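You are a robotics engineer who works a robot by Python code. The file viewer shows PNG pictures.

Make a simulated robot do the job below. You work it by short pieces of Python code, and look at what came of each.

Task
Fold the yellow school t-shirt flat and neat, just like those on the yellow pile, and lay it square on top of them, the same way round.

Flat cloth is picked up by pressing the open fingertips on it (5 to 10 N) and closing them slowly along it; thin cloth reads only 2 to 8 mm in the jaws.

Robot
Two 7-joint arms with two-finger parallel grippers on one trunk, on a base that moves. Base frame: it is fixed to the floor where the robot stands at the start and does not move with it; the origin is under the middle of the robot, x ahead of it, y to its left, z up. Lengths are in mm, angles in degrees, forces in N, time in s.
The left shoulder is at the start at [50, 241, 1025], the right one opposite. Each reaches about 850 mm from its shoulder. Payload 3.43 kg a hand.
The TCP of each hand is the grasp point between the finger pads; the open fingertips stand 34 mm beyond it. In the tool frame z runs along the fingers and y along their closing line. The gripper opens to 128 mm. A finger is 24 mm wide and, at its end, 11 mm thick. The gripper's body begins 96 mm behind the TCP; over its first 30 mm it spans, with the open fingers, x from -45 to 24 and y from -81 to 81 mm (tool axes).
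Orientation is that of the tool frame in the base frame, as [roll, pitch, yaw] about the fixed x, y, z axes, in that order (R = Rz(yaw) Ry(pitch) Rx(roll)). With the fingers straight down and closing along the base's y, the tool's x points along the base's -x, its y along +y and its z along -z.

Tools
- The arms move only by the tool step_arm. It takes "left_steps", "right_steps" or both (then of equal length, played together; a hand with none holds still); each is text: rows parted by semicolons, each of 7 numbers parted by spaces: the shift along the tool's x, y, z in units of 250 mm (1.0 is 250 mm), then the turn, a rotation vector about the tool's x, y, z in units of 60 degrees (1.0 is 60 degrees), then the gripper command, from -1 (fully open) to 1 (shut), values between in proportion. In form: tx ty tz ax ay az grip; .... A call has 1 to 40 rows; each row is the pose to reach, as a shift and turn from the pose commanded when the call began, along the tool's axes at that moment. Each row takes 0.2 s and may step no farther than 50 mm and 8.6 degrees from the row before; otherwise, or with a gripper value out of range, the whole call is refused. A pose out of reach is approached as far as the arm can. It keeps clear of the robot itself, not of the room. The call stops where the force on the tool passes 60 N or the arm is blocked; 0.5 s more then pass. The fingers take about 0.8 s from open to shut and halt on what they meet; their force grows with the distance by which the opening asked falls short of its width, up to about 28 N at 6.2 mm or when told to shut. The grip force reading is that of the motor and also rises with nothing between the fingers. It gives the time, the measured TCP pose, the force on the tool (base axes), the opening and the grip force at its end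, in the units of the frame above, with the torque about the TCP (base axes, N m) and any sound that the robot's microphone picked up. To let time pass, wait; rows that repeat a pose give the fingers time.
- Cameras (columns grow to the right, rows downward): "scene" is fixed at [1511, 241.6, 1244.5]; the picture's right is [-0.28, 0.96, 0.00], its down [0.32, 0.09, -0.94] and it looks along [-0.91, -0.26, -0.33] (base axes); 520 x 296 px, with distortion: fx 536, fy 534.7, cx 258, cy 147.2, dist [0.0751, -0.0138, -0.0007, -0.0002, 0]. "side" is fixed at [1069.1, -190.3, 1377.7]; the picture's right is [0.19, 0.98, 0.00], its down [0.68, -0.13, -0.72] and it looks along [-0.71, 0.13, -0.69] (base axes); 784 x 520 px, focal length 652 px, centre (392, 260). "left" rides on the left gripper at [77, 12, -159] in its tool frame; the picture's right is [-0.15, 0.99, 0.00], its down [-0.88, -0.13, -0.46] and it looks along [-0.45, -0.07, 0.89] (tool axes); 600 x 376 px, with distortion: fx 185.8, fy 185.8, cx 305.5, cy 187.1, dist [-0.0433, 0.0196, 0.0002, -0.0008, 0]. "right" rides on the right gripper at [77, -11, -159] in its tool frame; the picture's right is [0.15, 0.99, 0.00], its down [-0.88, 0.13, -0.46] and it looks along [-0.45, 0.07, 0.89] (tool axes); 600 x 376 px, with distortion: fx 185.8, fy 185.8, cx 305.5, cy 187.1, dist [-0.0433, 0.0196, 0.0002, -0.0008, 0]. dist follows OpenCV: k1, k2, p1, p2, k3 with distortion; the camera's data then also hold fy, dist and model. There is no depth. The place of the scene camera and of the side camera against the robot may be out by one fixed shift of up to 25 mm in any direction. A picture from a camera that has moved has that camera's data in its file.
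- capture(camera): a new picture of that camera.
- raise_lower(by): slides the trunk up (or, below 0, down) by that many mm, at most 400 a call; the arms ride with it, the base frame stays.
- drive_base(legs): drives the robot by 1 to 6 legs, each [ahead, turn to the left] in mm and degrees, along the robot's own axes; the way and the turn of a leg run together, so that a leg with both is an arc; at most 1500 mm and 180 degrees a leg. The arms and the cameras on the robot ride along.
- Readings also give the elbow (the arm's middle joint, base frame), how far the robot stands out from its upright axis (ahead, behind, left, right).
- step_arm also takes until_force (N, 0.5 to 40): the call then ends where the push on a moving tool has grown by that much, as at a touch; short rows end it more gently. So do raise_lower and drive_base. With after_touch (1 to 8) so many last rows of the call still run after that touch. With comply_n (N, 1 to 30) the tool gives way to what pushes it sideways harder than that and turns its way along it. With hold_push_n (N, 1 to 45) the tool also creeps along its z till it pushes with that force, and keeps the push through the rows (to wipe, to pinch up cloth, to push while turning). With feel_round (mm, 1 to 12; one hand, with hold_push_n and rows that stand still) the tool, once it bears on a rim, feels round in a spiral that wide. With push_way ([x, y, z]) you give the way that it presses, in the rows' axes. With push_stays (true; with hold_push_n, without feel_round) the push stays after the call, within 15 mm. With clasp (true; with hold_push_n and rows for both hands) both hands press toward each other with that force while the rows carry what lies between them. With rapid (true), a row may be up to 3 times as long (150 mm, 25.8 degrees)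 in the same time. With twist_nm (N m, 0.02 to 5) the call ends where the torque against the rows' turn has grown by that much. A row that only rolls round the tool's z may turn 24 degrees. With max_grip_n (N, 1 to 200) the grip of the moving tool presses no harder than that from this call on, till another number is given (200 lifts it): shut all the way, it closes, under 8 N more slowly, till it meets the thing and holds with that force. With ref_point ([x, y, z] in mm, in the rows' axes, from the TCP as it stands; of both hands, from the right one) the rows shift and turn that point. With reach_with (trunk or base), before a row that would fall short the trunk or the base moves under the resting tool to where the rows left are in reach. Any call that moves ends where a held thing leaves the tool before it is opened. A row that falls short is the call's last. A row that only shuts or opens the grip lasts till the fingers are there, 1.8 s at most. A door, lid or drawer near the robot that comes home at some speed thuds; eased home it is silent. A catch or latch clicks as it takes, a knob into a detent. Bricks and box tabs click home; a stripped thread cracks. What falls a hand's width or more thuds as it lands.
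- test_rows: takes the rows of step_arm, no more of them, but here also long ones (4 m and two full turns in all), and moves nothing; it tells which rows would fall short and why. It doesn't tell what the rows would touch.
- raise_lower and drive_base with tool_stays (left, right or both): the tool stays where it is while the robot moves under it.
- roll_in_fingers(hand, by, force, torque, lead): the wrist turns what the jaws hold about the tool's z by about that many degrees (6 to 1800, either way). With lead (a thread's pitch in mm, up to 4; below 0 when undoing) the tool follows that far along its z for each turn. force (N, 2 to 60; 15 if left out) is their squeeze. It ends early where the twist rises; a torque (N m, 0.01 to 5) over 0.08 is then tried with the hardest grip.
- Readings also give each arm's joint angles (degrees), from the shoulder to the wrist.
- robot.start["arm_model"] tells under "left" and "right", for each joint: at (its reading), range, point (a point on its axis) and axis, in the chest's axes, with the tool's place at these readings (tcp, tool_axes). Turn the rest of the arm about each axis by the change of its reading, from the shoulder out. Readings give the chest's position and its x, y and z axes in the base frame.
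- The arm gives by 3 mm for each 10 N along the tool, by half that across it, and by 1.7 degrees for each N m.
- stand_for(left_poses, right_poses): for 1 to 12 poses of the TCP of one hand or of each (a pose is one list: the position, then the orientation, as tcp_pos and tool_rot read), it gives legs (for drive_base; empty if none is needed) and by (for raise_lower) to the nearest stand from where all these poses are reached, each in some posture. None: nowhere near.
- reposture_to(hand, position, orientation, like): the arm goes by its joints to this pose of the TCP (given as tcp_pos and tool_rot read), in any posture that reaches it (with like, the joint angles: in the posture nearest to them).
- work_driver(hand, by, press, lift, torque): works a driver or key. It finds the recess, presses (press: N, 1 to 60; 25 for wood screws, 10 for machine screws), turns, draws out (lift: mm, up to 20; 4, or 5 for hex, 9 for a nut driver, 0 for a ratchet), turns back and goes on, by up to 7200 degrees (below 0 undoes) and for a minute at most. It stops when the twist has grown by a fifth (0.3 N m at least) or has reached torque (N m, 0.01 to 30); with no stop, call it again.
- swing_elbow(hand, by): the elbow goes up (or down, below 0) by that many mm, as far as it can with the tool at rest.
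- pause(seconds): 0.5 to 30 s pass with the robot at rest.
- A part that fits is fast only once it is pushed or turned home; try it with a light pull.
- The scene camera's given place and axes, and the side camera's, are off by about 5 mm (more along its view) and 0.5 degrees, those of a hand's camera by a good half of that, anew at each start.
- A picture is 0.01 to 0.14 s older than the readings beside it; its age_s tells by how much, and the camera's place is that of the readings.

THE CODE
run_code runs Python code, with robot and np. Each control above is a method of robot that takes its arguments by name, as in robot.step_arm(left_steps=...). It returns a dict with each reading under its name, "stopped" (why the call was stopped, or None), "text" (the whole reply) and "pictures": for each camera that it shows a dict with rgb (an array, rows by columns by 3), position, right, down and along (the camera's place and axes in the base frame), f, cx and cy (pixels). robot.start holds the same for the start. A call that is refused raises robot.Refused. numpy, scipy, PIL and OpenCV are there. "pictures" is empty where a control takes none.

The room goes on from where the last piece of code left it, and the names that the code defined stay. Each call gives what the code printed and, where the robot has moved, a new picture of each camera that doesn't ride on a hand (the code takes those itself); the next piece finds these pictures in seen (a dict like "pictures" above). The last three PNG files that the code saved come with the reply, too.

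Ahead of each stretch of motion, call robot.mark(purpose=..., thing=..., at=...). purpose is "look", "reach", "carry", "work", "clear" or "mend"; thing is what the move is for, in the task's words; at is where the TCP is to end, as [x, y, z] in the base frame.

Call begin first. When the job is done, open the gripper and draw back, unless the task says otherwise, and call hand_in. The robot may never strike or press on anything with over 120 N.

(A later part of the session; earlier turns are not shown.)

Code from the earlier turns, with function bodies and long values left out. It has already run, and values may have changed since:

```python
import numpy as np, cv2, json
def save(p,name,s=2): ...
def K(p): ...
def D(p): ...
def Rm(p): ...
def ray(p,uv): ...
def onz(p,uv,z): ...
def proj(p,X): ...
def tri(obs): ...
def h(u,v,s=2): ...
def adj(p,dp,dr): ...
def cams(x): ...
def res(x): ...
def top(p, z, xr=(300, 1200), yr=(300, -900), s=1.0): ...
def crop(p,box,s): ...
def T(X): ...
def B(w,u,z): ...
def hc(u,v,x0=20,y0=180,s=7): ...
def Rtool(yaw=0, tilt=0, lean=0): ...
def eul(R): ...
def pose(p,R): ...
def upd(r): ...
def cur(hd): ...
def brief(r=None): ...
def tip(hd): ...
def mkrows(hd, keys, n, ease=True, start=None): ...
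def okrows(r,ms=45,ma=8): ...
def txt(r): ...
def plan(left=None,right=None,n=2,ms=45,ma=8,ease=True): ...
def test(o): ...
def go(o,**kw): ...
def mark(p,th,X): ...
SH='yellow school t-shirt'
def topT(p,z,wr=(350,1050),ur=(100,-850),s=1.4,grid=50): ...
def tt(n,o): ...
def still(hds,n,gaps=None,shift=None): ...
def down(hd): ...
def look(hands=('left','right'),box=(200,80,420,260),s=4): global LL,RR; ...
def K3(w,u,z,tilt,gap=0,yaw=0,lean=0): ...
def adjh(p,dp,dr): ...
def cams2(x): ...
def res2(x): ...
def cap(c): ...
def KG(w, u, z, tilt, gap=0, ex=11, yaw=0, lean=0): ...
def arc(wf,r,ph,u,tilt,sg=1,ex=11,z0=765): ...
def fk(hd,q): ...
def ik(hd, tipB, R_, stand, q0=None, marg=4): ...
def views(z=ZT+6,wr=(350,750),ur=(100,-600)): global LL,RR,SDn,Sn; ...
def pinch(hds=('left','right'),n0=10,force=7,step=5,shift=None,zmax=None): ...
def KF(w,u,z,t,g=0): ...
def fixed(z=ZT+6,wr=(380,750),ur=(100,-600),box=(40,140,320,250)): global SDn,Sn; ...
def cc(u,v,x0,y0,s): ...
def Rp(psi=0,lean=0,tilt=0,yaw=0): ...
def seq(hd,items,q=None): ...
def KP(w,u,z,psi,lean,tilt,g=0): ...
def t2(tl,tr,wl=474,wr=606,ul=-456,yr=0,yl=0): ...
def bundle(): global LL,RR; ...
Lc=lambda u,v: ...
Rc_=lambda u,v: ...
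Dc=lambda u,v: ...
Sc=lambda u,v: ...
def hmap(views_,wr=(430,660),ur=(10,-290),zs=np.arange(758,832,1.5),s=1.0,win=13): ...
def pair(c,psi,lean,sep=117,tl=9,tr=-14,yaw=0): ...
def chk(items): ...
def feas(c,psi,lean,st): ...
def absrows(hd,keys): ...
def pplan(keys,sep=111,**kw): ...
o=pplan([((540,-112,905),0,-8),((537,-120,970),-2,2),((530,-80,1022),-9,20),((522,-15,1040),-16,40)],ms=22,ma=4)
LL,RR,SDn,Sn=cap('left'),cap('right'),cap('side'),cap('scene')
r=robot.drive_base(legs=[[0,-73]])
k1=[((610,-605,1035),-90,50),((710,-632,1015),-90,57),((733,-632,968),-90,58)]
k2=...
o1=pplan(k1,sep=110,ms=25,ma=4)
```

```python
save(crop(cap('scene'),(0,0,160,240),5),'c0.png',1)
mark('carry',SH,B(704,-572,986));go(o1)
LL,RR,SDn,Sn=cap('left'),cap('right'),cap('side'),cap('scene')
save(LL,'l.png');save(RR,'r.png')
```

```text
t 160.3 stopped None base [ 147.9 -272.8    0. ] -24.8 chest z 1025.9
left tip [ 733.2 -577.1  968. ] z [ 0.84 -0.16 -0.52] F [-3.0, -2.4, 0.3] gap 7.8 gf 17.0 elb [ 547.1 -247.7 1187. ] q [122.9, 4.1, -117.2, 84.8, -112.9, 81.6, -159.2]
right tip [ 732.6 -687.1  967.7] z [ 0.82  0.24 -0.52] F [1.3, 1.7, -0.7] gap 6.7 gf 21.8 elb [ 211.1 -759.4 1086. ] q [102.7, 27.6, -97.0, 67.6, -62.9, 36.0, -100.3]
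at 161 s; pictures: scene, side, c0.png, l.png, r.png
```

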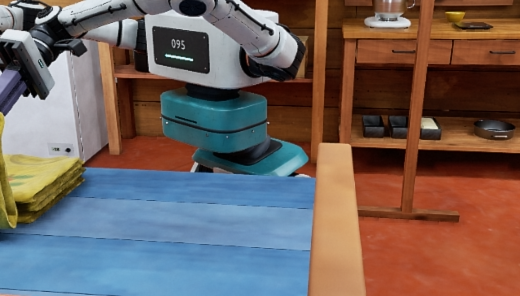

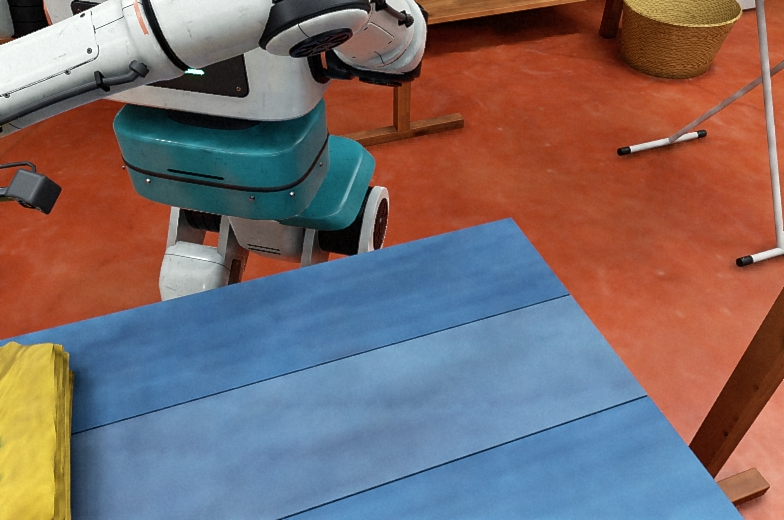

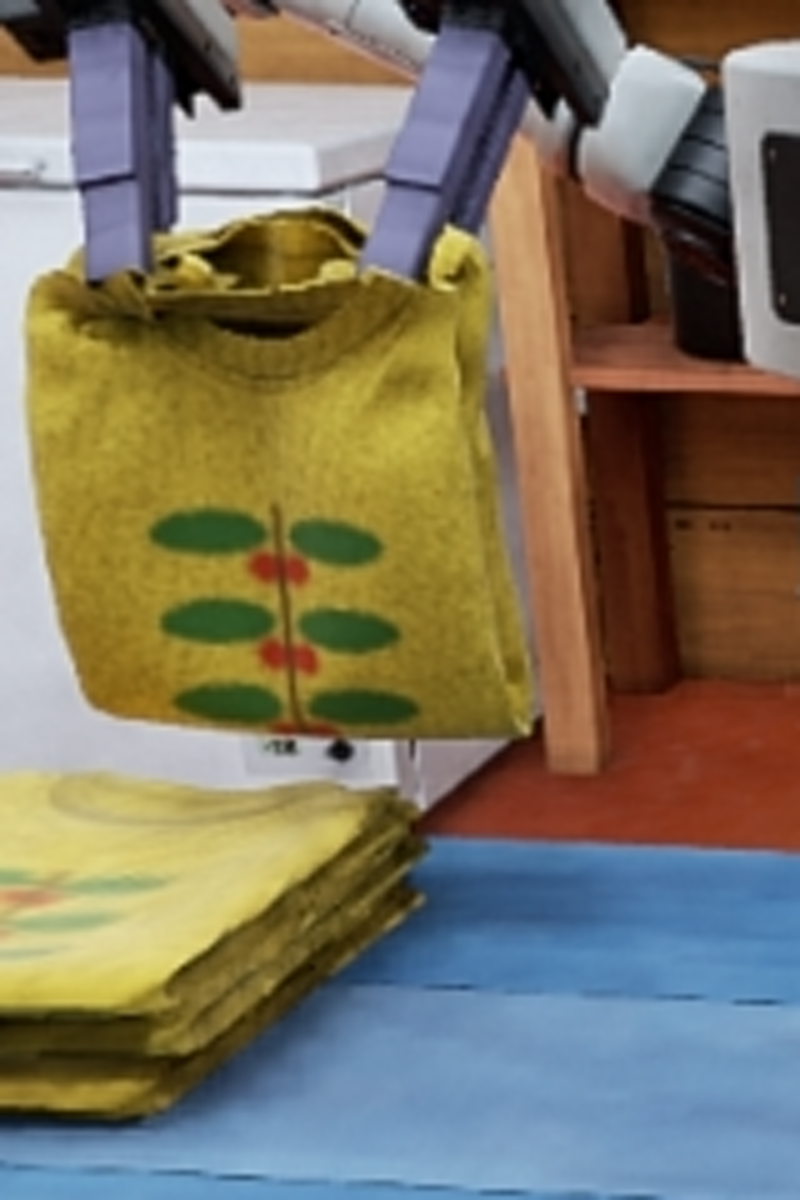

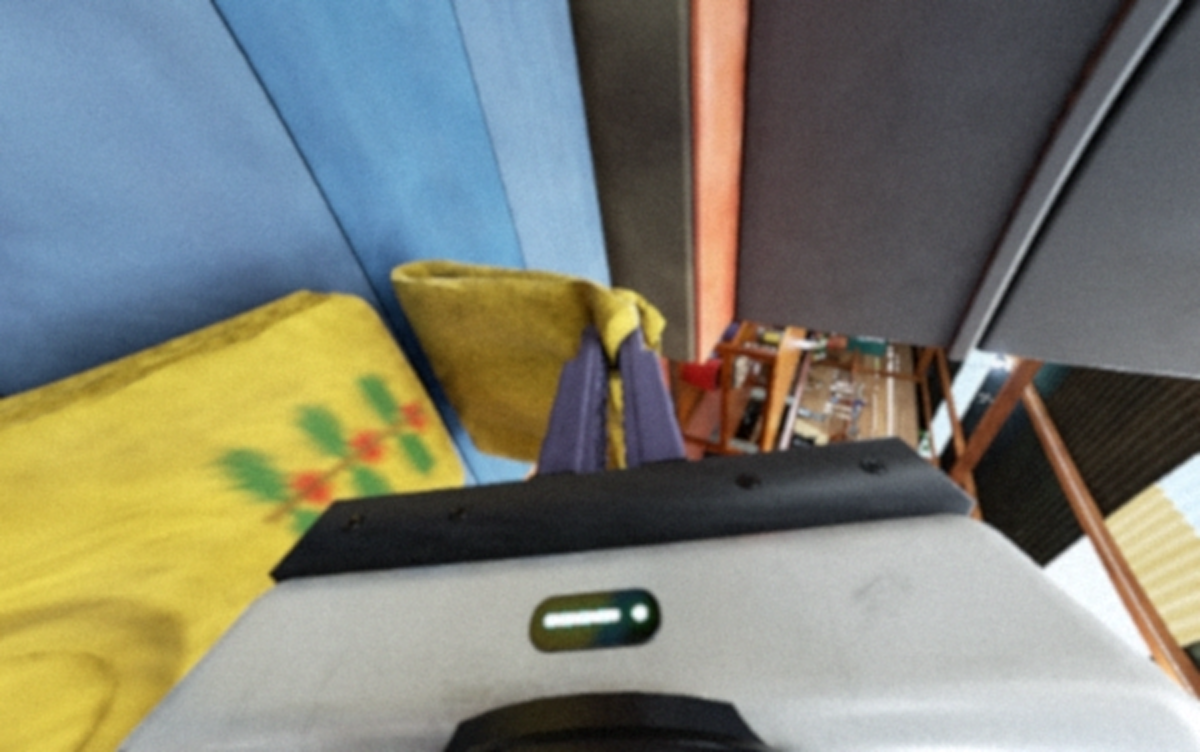

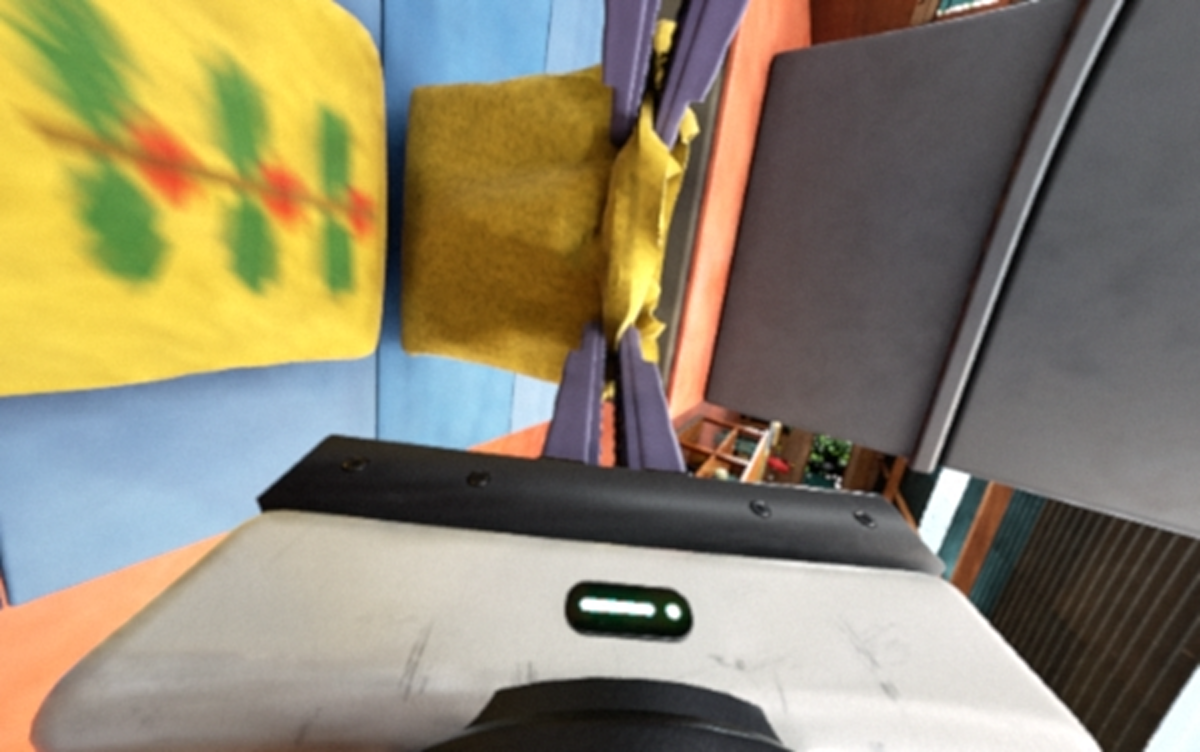

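```python
tt('b left',[(LL,h(392,272)),(RR,h(413,90)),(Sn,(15,227))])
tt('b right',[(LL,h(478,452)),(RR,h(404,352))])
tt('p left',[(LL,h(362,297)),(RR,h(372,38))])
tt('p right',[(LL,h(464,483)),(RR,h(374,353))])
tt('red1',[(LL,h(311,487)),(RR,h(163,162))]);tt('red2',[(LL,h(366,446)),(RR,h(283,193))])
save(np.hstack([topT(LL,813,(420,780),(-490,-780),2.5,25),topT(RR,813,(420,780),(-490,-780),2.5,25)]),'t.png',1)
```

```text
b left [ 729.3 -542.   780.2] [array([-1.4, -2.6]), array([-0.2,  2.9]), array([-0.3, -1.2])]
b right [ 717.6 -727.5  797.9] [array([ 0.2, -0.1]), array([-0.3, -0.1])]
p left [ 682.4 -541.6  821.1] [array([-2. ,  0.4]), array([2.4, 1.5])]
p right [ 681.6 -720.6  822.2] [array([ 0.4, -0.1]), array([-0.5, -0.1])]
red1 [ 600.9 -633.7  815.6] [array([-0.4,  0.2]), array([0.9, 0.4])]
red2 [ 639.2 -633.8  815.6] [array([ 0.1, -0. ]), array([-0.1, -0. ])]
at 161 s; pictures: t.png
```

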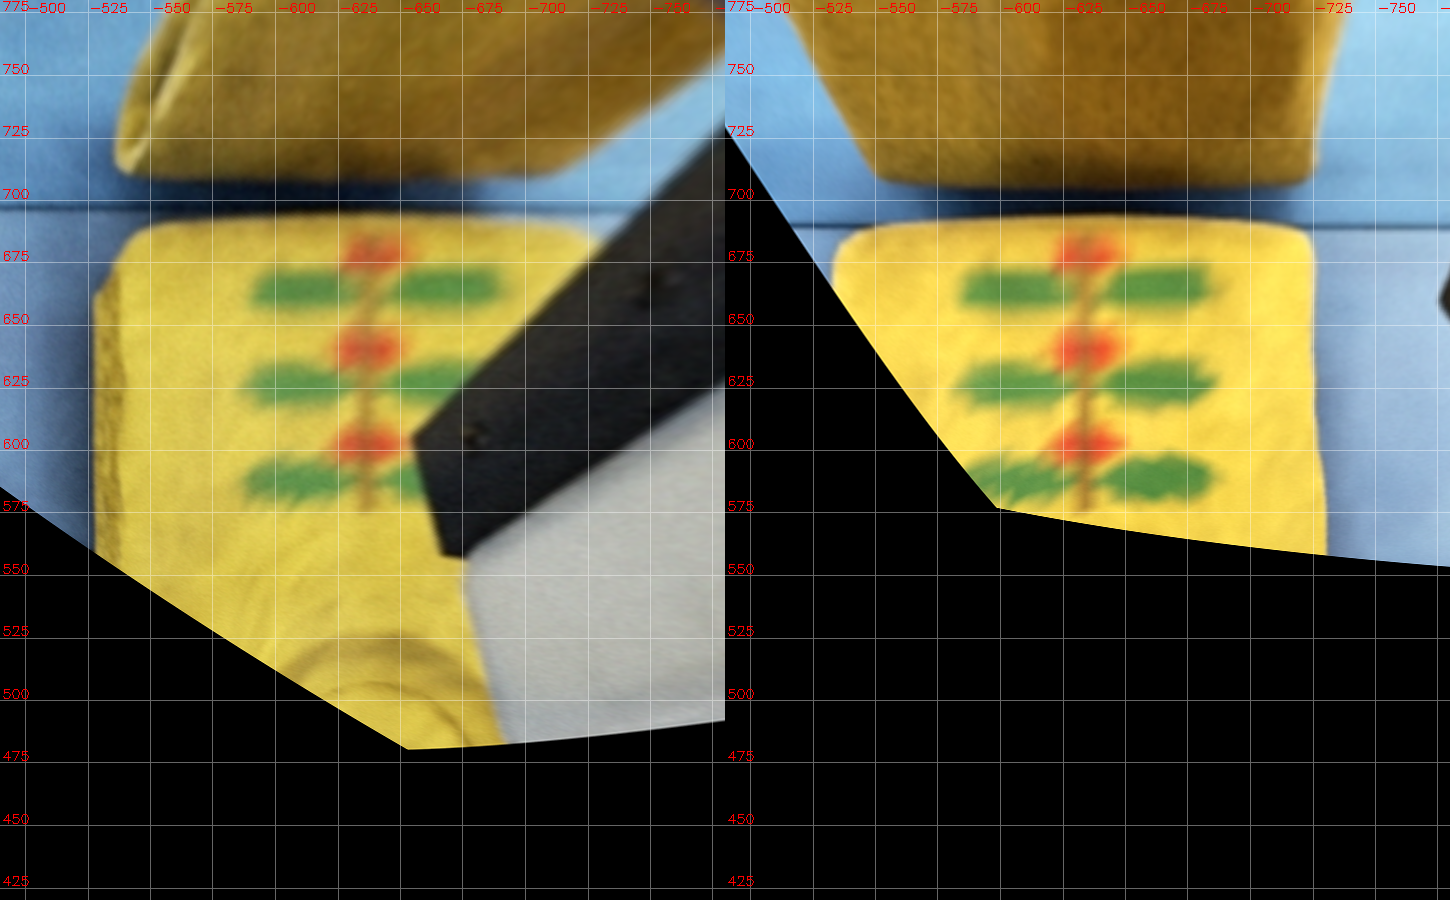

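```python
UC=-630.5
k2=[((700,UC,968),-90,57),((647,UC,962),-90,55),((600,UC,941),-90,52),((564,UC,906),-90,49),((543,UC,872),-90,47),((533,UC,848),-90,46)]
o=pplan(k2,sep=110,ms=20,ma=4);test(o)
mark('carry',SH,B(509,-570,871));go(o)
def onpile(z=835):
    global LL,RR,SDn,Sn
    LL,RR,SDn,Sn=cap('left'),cap('right'),cap('side'),cap('scene')
    save(np.hstack([crop(Sn,(0,110,130,240),6),crop(SDn,(0,260,130,520),3)]),'c.png',1)
    save(np.hstack([crop(LL,(0,0,450,300),2),crop(RR,(0,0,450,300),2)]),'h.png',1)
    save(np.hstack([topT(p,z,(400,740),(-490,-780),2,25) for p in(LL,RR,SDn)]),'t.png',1)
onpile()
```

```text
21 rows: every row is in reach
t 165.4 stopped None base [ 147.9 -272.8    0. ] -24.8 chest z 1025.5
left tip [ 532.8 -575.9  848.5] z [ 0.71 -0.16 -0.69] F [-1.4, -2.6, 1.3] gap 7.8 gf 17.3 elb [ 507.2 -315.  1159. ] q [117.5, -10.3, -110.3, 97.3, -103.1, 90.3, -133.5]
right tip [ 533.9 -686.1  847.6] z [ 0.7   0.24 -0.67] F [1.6, 1.4, 0.9] gap 6.7 gf 22.4 elb [  52.9 -806.4 1073. ] q [107.7, 58.2, -111.3, 109.3, -77.5, 33.6, -85.1]
at 165 s; pictures: scene, side, c.png, h.png, t.png
```

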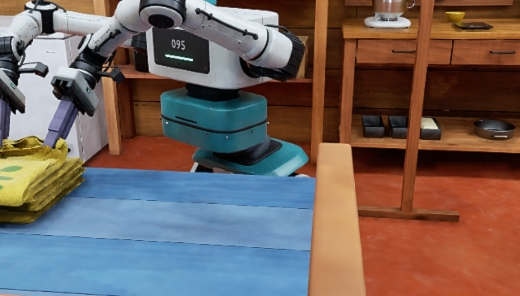

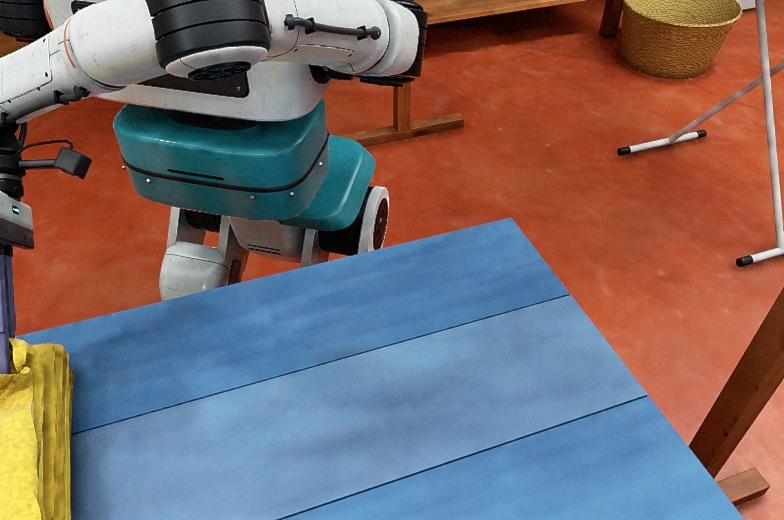

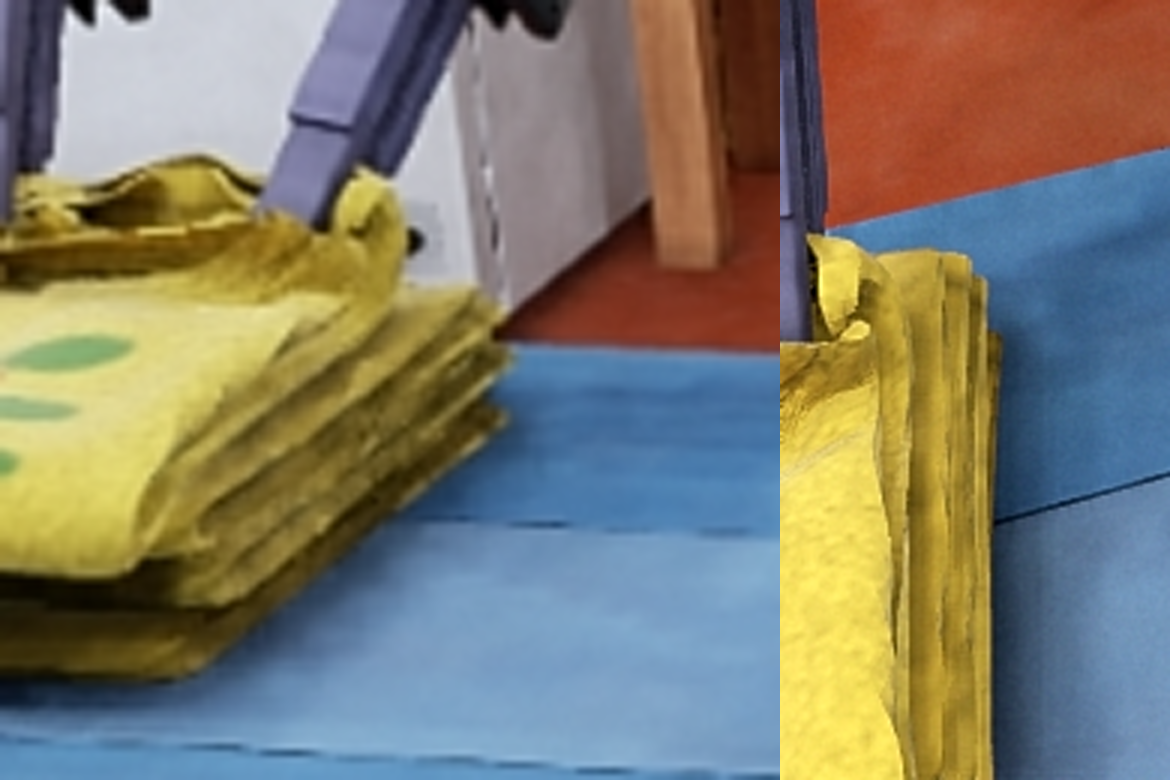

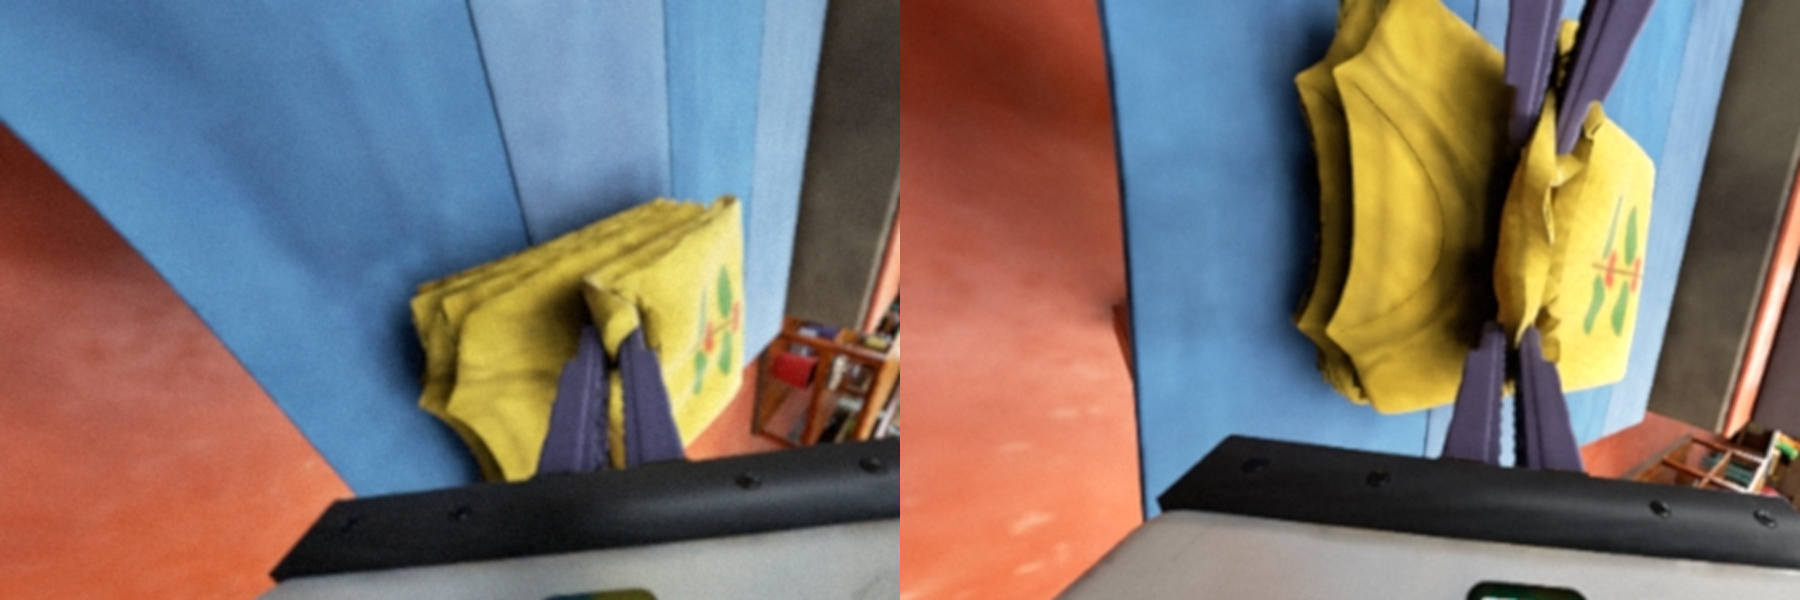

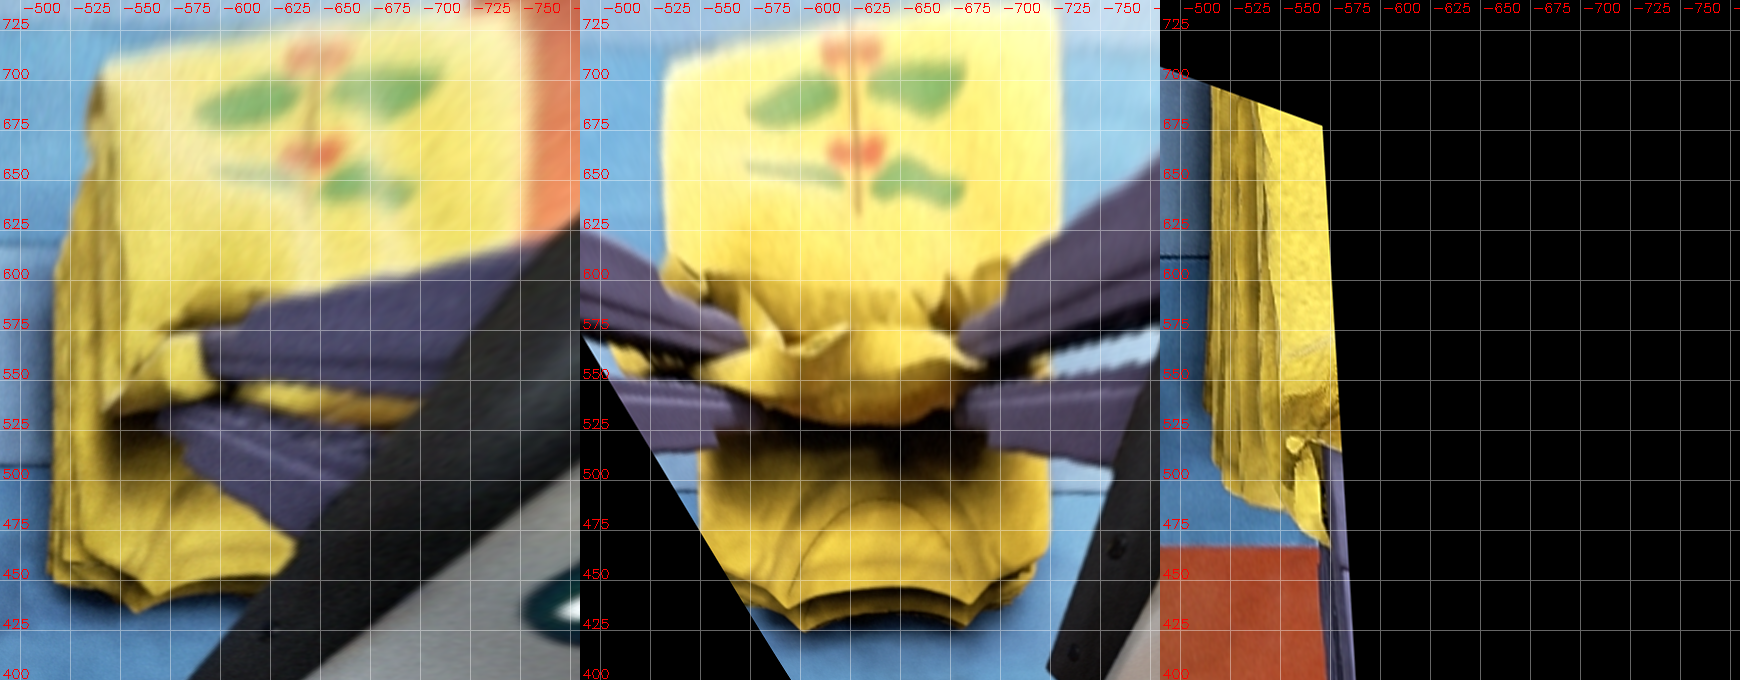

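```python
tt('red1',[(LL,h(710,337)),(RR,h(707,270))]);tt('red2',[(LL,h(734,317)),(RR,h(734,273))])
tt('leafL1',[(LL,h(702,310)),(RR,h(712,225)),(Sn,cc(70,353,0,110,6))])
tt('far left corner',[(LL,h(733,196)),(Sn,cc(130,570,0,110,6))])
save(np.hstack([crop(LL,(280,80,400,230),7),crop(RR,(280,50,400,200),7)]),'h.png',1)
```

```text
red1 [ 642.3 -631.2  845.9] [array([-1.4, -0.1]), array([1.4, 0.3])]
red2 [ 676.4 -627.8  850.8] [array([-0.3, -0. ]), array([0.3, 0.1])]
leafL1 [ 627.6 -599.4  848.4] [array([-1. , -0.2]), array([ 0.4, -1.2]), array([-1.3, -0.3])]
far left corner [ 717.1 -536.7  820.3] [array([-2.4, -3. ]), array([-3.2, -1.9])]
at 165 s; pictures: h.png
```

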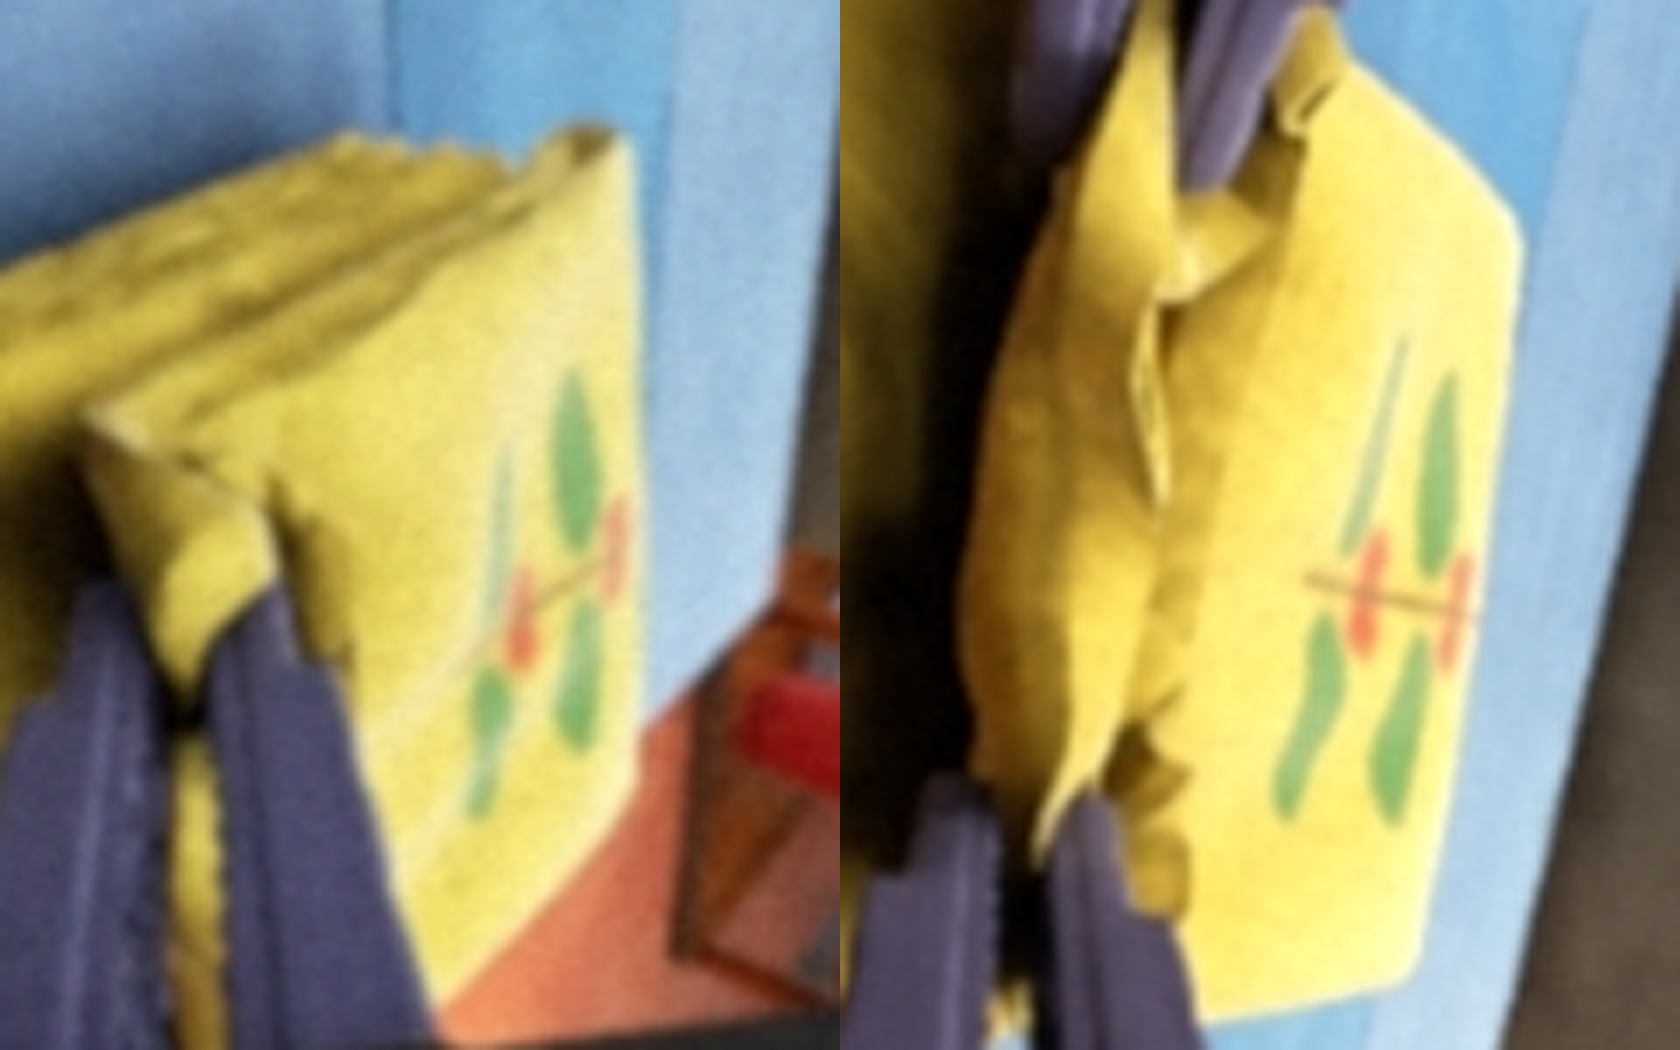

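```python
def pk(c,psi,lean,g,sep=110,tl=9,tr=-14):
    a,b=pair(c,psi,lean,sep,tl,tr);return (a[0],a[1],g),(b[0],b[1],g)
def pp2(keys,**kw):
    ab=[pk(*k) for k in keys];return plan(left=[a for a,b in ab],right=[b for a,b in ab],**kw)
o=pp2([((531,UC-1,838),-90,46,0),((531,UC-1,846),-90,46,30),((512,UC-1,858),-90,42,44),((478,UC-1,890),-90,36,44)],n=14,ms=16,ma=4);test(o)
```

```text
14 rows: every row is in reach
at 165 s; pictures: scene, side
```

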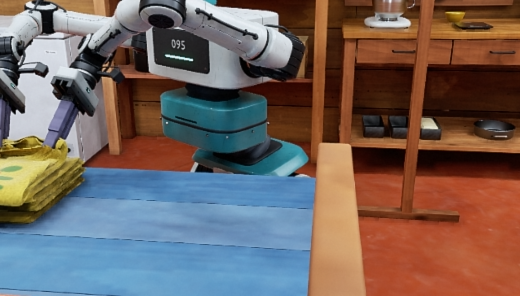

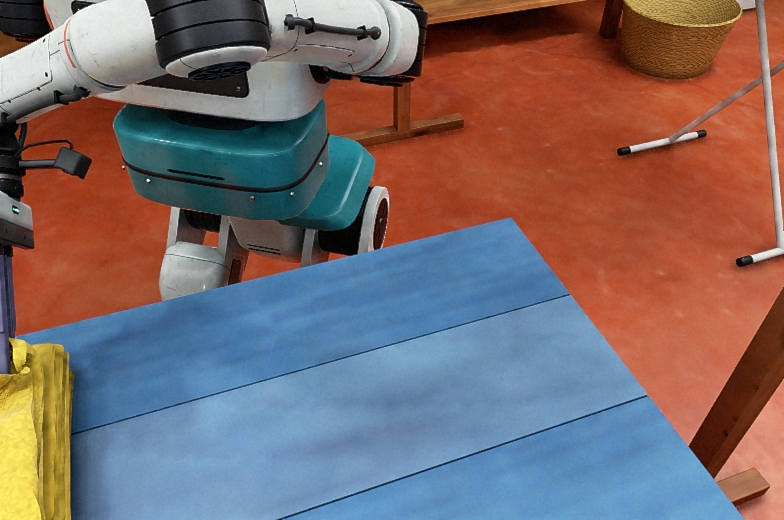

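```python
o=pp2([((524,UC-1,838),-90,45,0)],n=4,ms=8,ma=3);test(o)
mark('carry',SH,B(500,-571,861));go(o)
o=pp2([((523,UC-1,846),-90,45,30),((505,UC-1,856),-90,41,44),((472,UC-1,888),-90,34,44)],n=11,ms=16,ma=4);test(o)
mark('clear',SH,B(453,-571,916));go(o)
onpile(840)
```

```text
4 rows: every row is in reach
t 166.6 stopped None base [ 148.  -272.8    0. ] -24.8 chest z 1025.5
left tip [ 524.1 -576.2  838.5] z [ 0.7  -0.16 -0.69] F [0.0, -2.7, 3.0] gap 7.8 gf 17.2 elb [ 503.2 -320.4 1154. ] q [116.6, -11.6, -110.6, 97.4, -103.3, 90.3, -131.9]
right tip [ 523.9 -686.8  838.7] z [ 0.69  0.24 -0.68] F [3.1, 1.3, 0.2] gap 6.7 gf 22.8 elb [  45.8 -806.2 1070. ] q [107.2, 59.5, -111.7, 110.3, -77.6, 34.1, -85.4]
11 rows: every row is in reach
t 169.4 stopped None base [ 147.9 -272.8    0. ] -24.8 chest z 1024.9
left tip [ 472.1 -576.4  888.3] z [ 0.55 -0.16 -0.82] F [-1.6, -2.3, 0.5] gap 43.7 gf 0.1 elb [ 506.9 -304.8 1173. ] q [119.8, -8.6, -98.5, 95.0, -91.8, 92.7, -137.7]
right tip [ 471.4 -686.4  887.3] z [ 0.54  0.24 -0.81] F [1.4, 1.8, -2.1] gap 44.4 gf 0.0 elb [  28.6 -800.3 1098. ] q [118.4, 61.1, -109.8, 110.8, -67.7, 54.7, -83.6]
at 169 s; pictures: scene, side, c.png, h.png, t.png
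```

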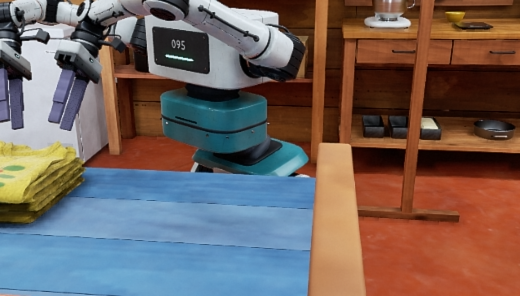

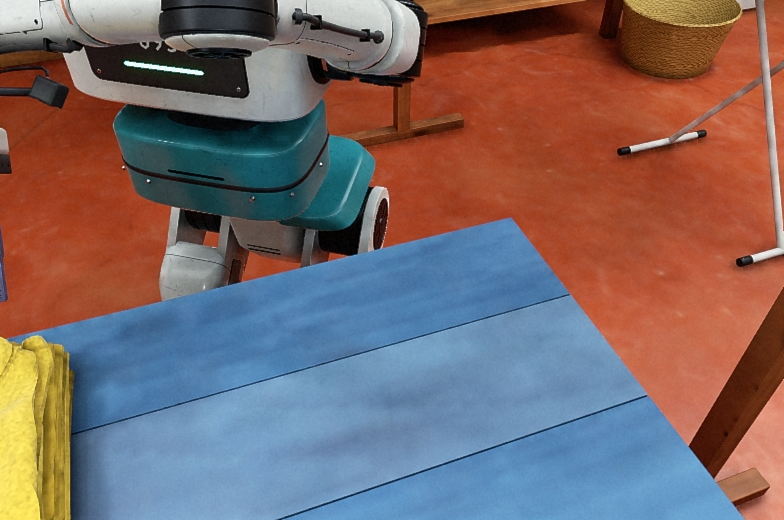

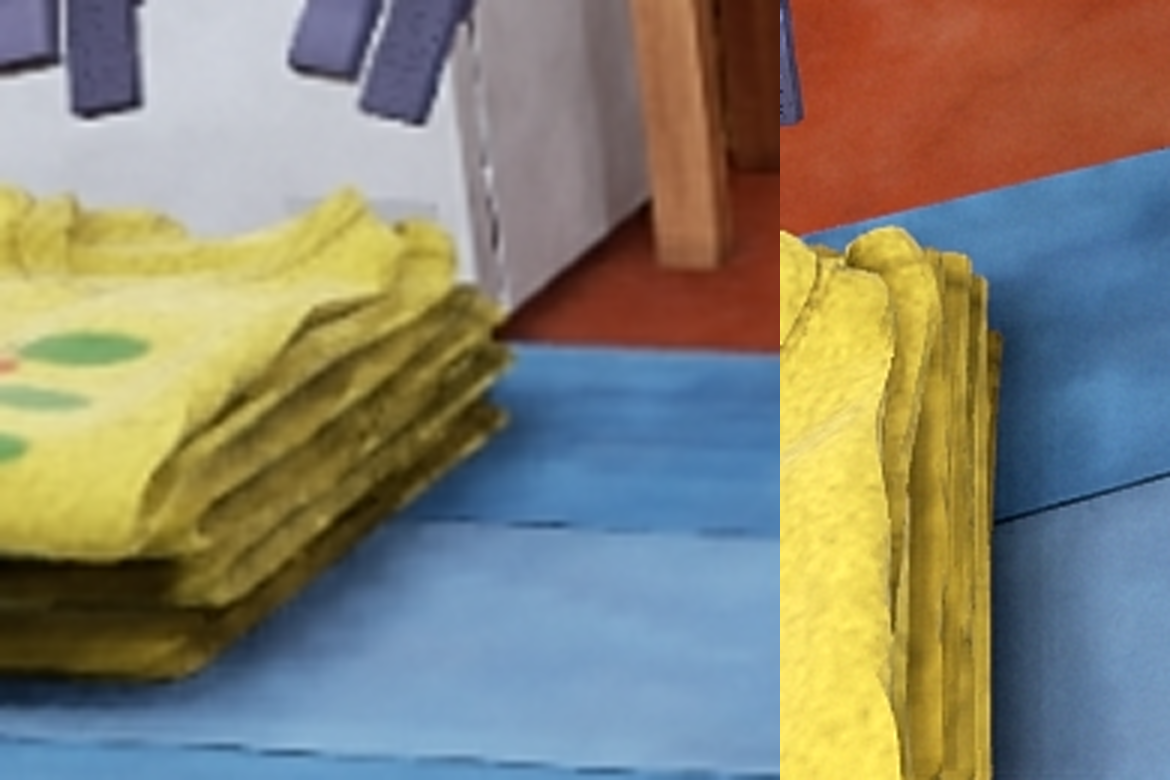

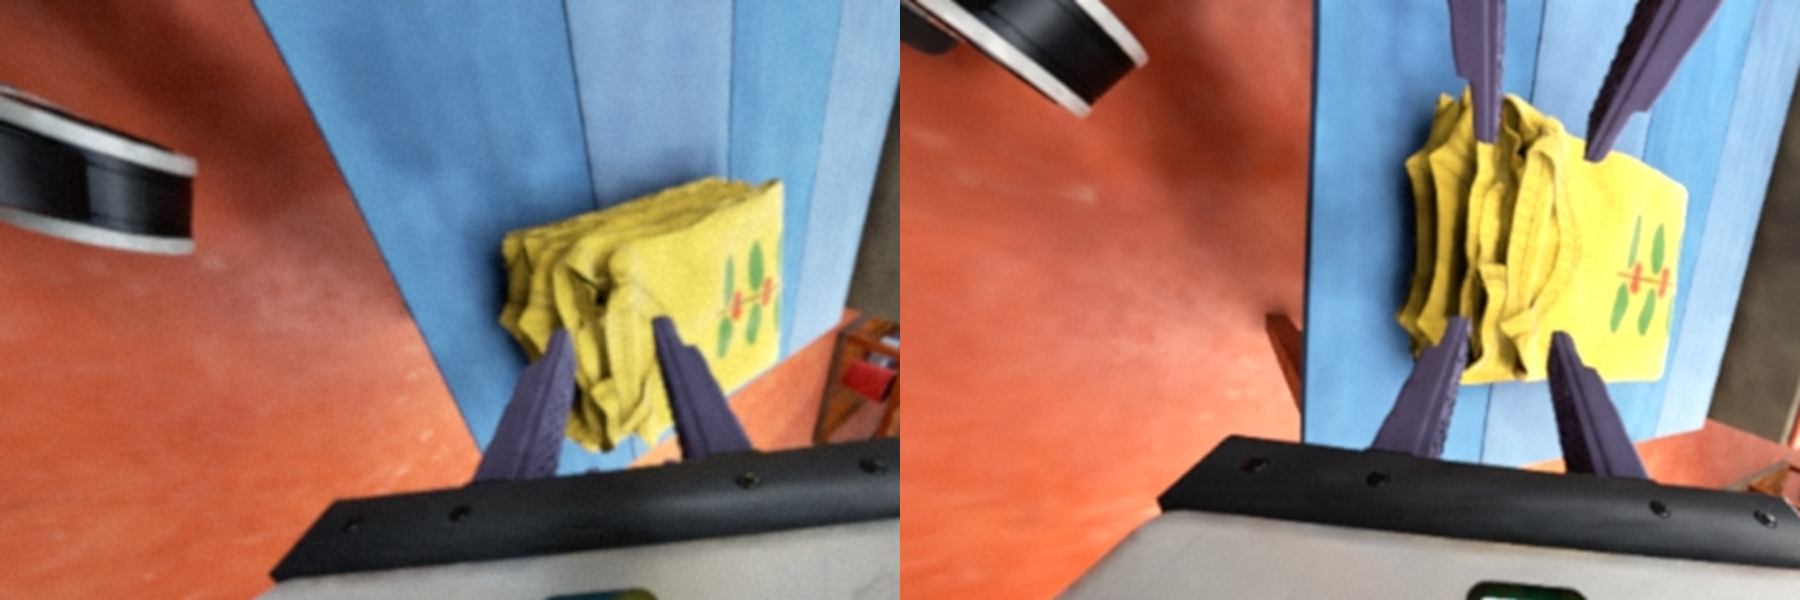

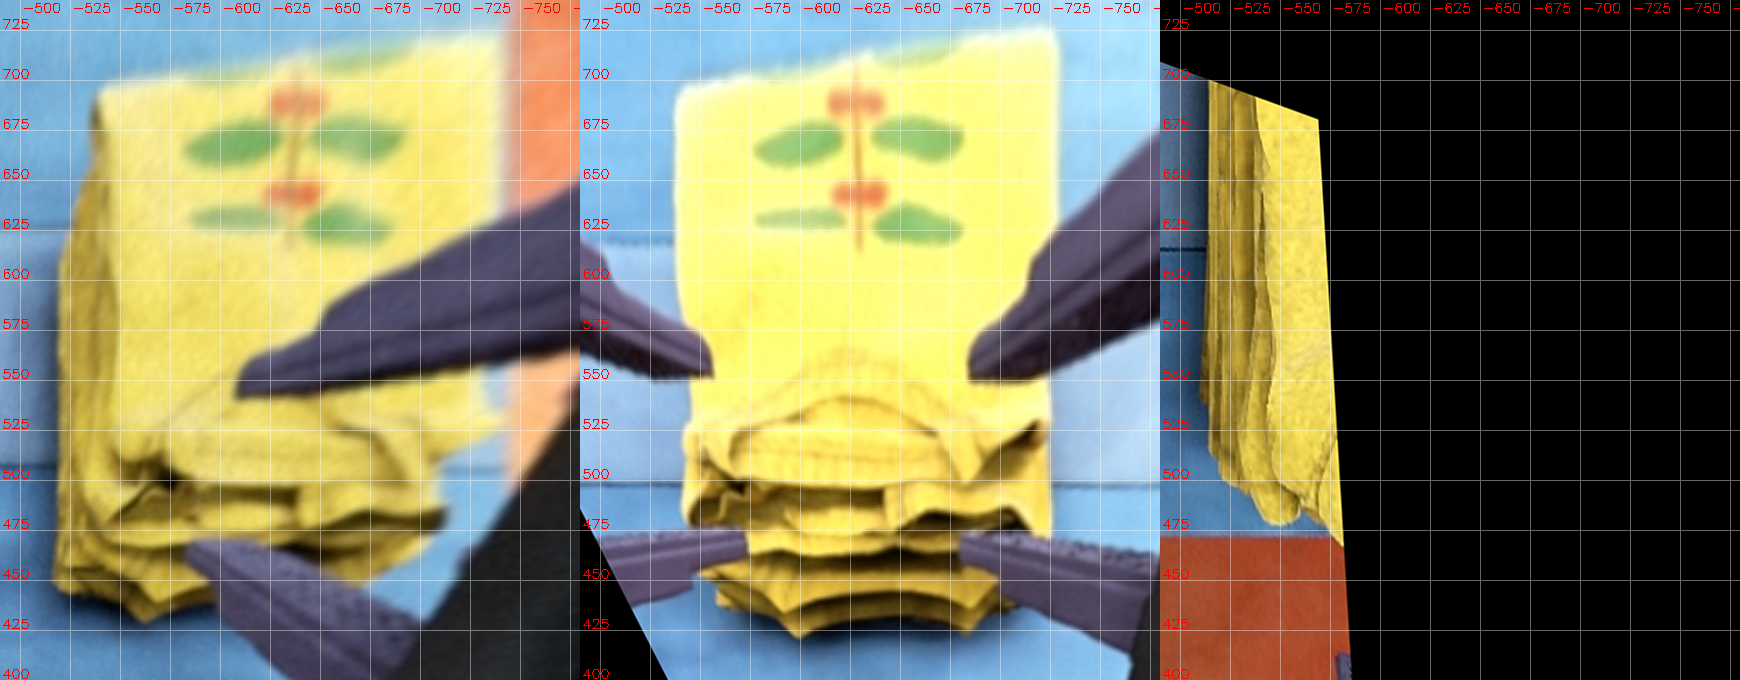

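```python
save(crop(LL,(240,90,400,240),8),'a.png',1);save(crop(RR,(240,30,400,200),8),'b.png',1)
ws,us,H,Q=hmap([LL,RR],wr=(440,730),ur=(-520,-750),zs=np.arange(805,880,1.5),win=15)
print('   ',us[10::12].astype(int))
for i in list(range(10,190,15))+list(range(190,len(ws),7)): print(int(ws[i]),H[i,10::12].round().astype(int))
save(np.hstack([topT(p,852,(440,580),(-520,-750),4,25) for p in(LL,RR)]),'t.png',1)
```

```text
[-530 -542 -554 -566 -578 -590 -602 -614 -626 -638 -650 -662 -674 -686 -698 -710 -722 -734 -746]
720 [844 830 830 832 832 835 836 836 838 810 850 850 806 852 850 850 848 805 811]
705 [826 838 838 840 840 842 814 818 846 847 847 847 817 853 853 852 850 829 862]
690 [826 842 844 846 847 836 822 850 850 850 852 853 856 858 859 858 854 866 864]
675 [844 846 850 853 852 841 840 850 850 850 848 841 841 866 866 876 852 854 864]
660 [847 847 817 859 844 844 844 848 850 850 848 848 847 872 871 878 852 852 865]
645 [847 848 850 850 848 850 830 848 847 847 850 853 852 850 872 878 853 853 838]
630 [817 850 852 878 844 842 840 844 847 846 844 835 841 841 877 829 829 842 856]
615 [816 850 852 876 848 850 850 848 847 846 847 847 846 846 878 878 842 848 859]
600 [832 850 850 810 853 858 859 856 878 811 856 854 852 854 826 878 846 848 829]
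585 [826 850 852 877 848 850 868 876 874 824 868 862 859 836 838 846 812 871 836]
570 [806 830 830 832 850 850 810 878 878 830 872 805 805 828 826 823 823 830 842]
555 [878 878 805 817 817 816 812 852 852 805 836 834 805 835 835 832 834 847 856]
540 [812 808 841 830 842 841 854 816 820 814 812 836 808 844 842 840 846 862 866]
533 [811 810 841 834 830 842 841 805 826 823 871 838 838 848 846 842 850 866 868]
526 [811 832 834 835 852 844 805 805 805 810 840 840 847 823 823 844 814 870 868]
519 [811 832 834 854 856 811 816 812 808 814 842 847 850 826 824 844 842 870 868]
512 [812 832 835 856 859 820 824 820 816 816 847 850 852 828 847 844 844 866 842]
505 [814 830 838 858 860 838 830 826 823 834 836 852 853 852 814 805 805 850 878]
498 [816 817 844 858 860 846 836 832 834 835 836 840 853 824 818 806 805 878 878]
491 [817 842 844 805 806 848 846 841 838 836 838 841 836 828 822 812 805 878 878]
484 [824 842 844 805 814 805 852 848 842 838 840 842 840 832 841 836 864 832 878]
477 [826 842 844 811 822 812 805 852 848 824 822 842 842 846 842 838 836 834 864]
470 [836 805 811 814 824 824 805 805 854 824 826 823 816 850 844 840 841 835 864]
463 [838 805 814 812 828 829 805 805 805 812 835 829 818 812 874 846 846 836 860]
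456 [841 865 822 811 811 810 808 805 805 816 840 832 864 828 826 852 846 872 860]
449 [841 805 877 805 812 811 810 808 828 820 841 836 834 829 824 853 874 874 876]
442 [841 805 805 805 846 814 812 811 840 822 841 838 805 829 824 853 829 874 876]
at 169 s; pictures: a.png, b.png, t.png
```

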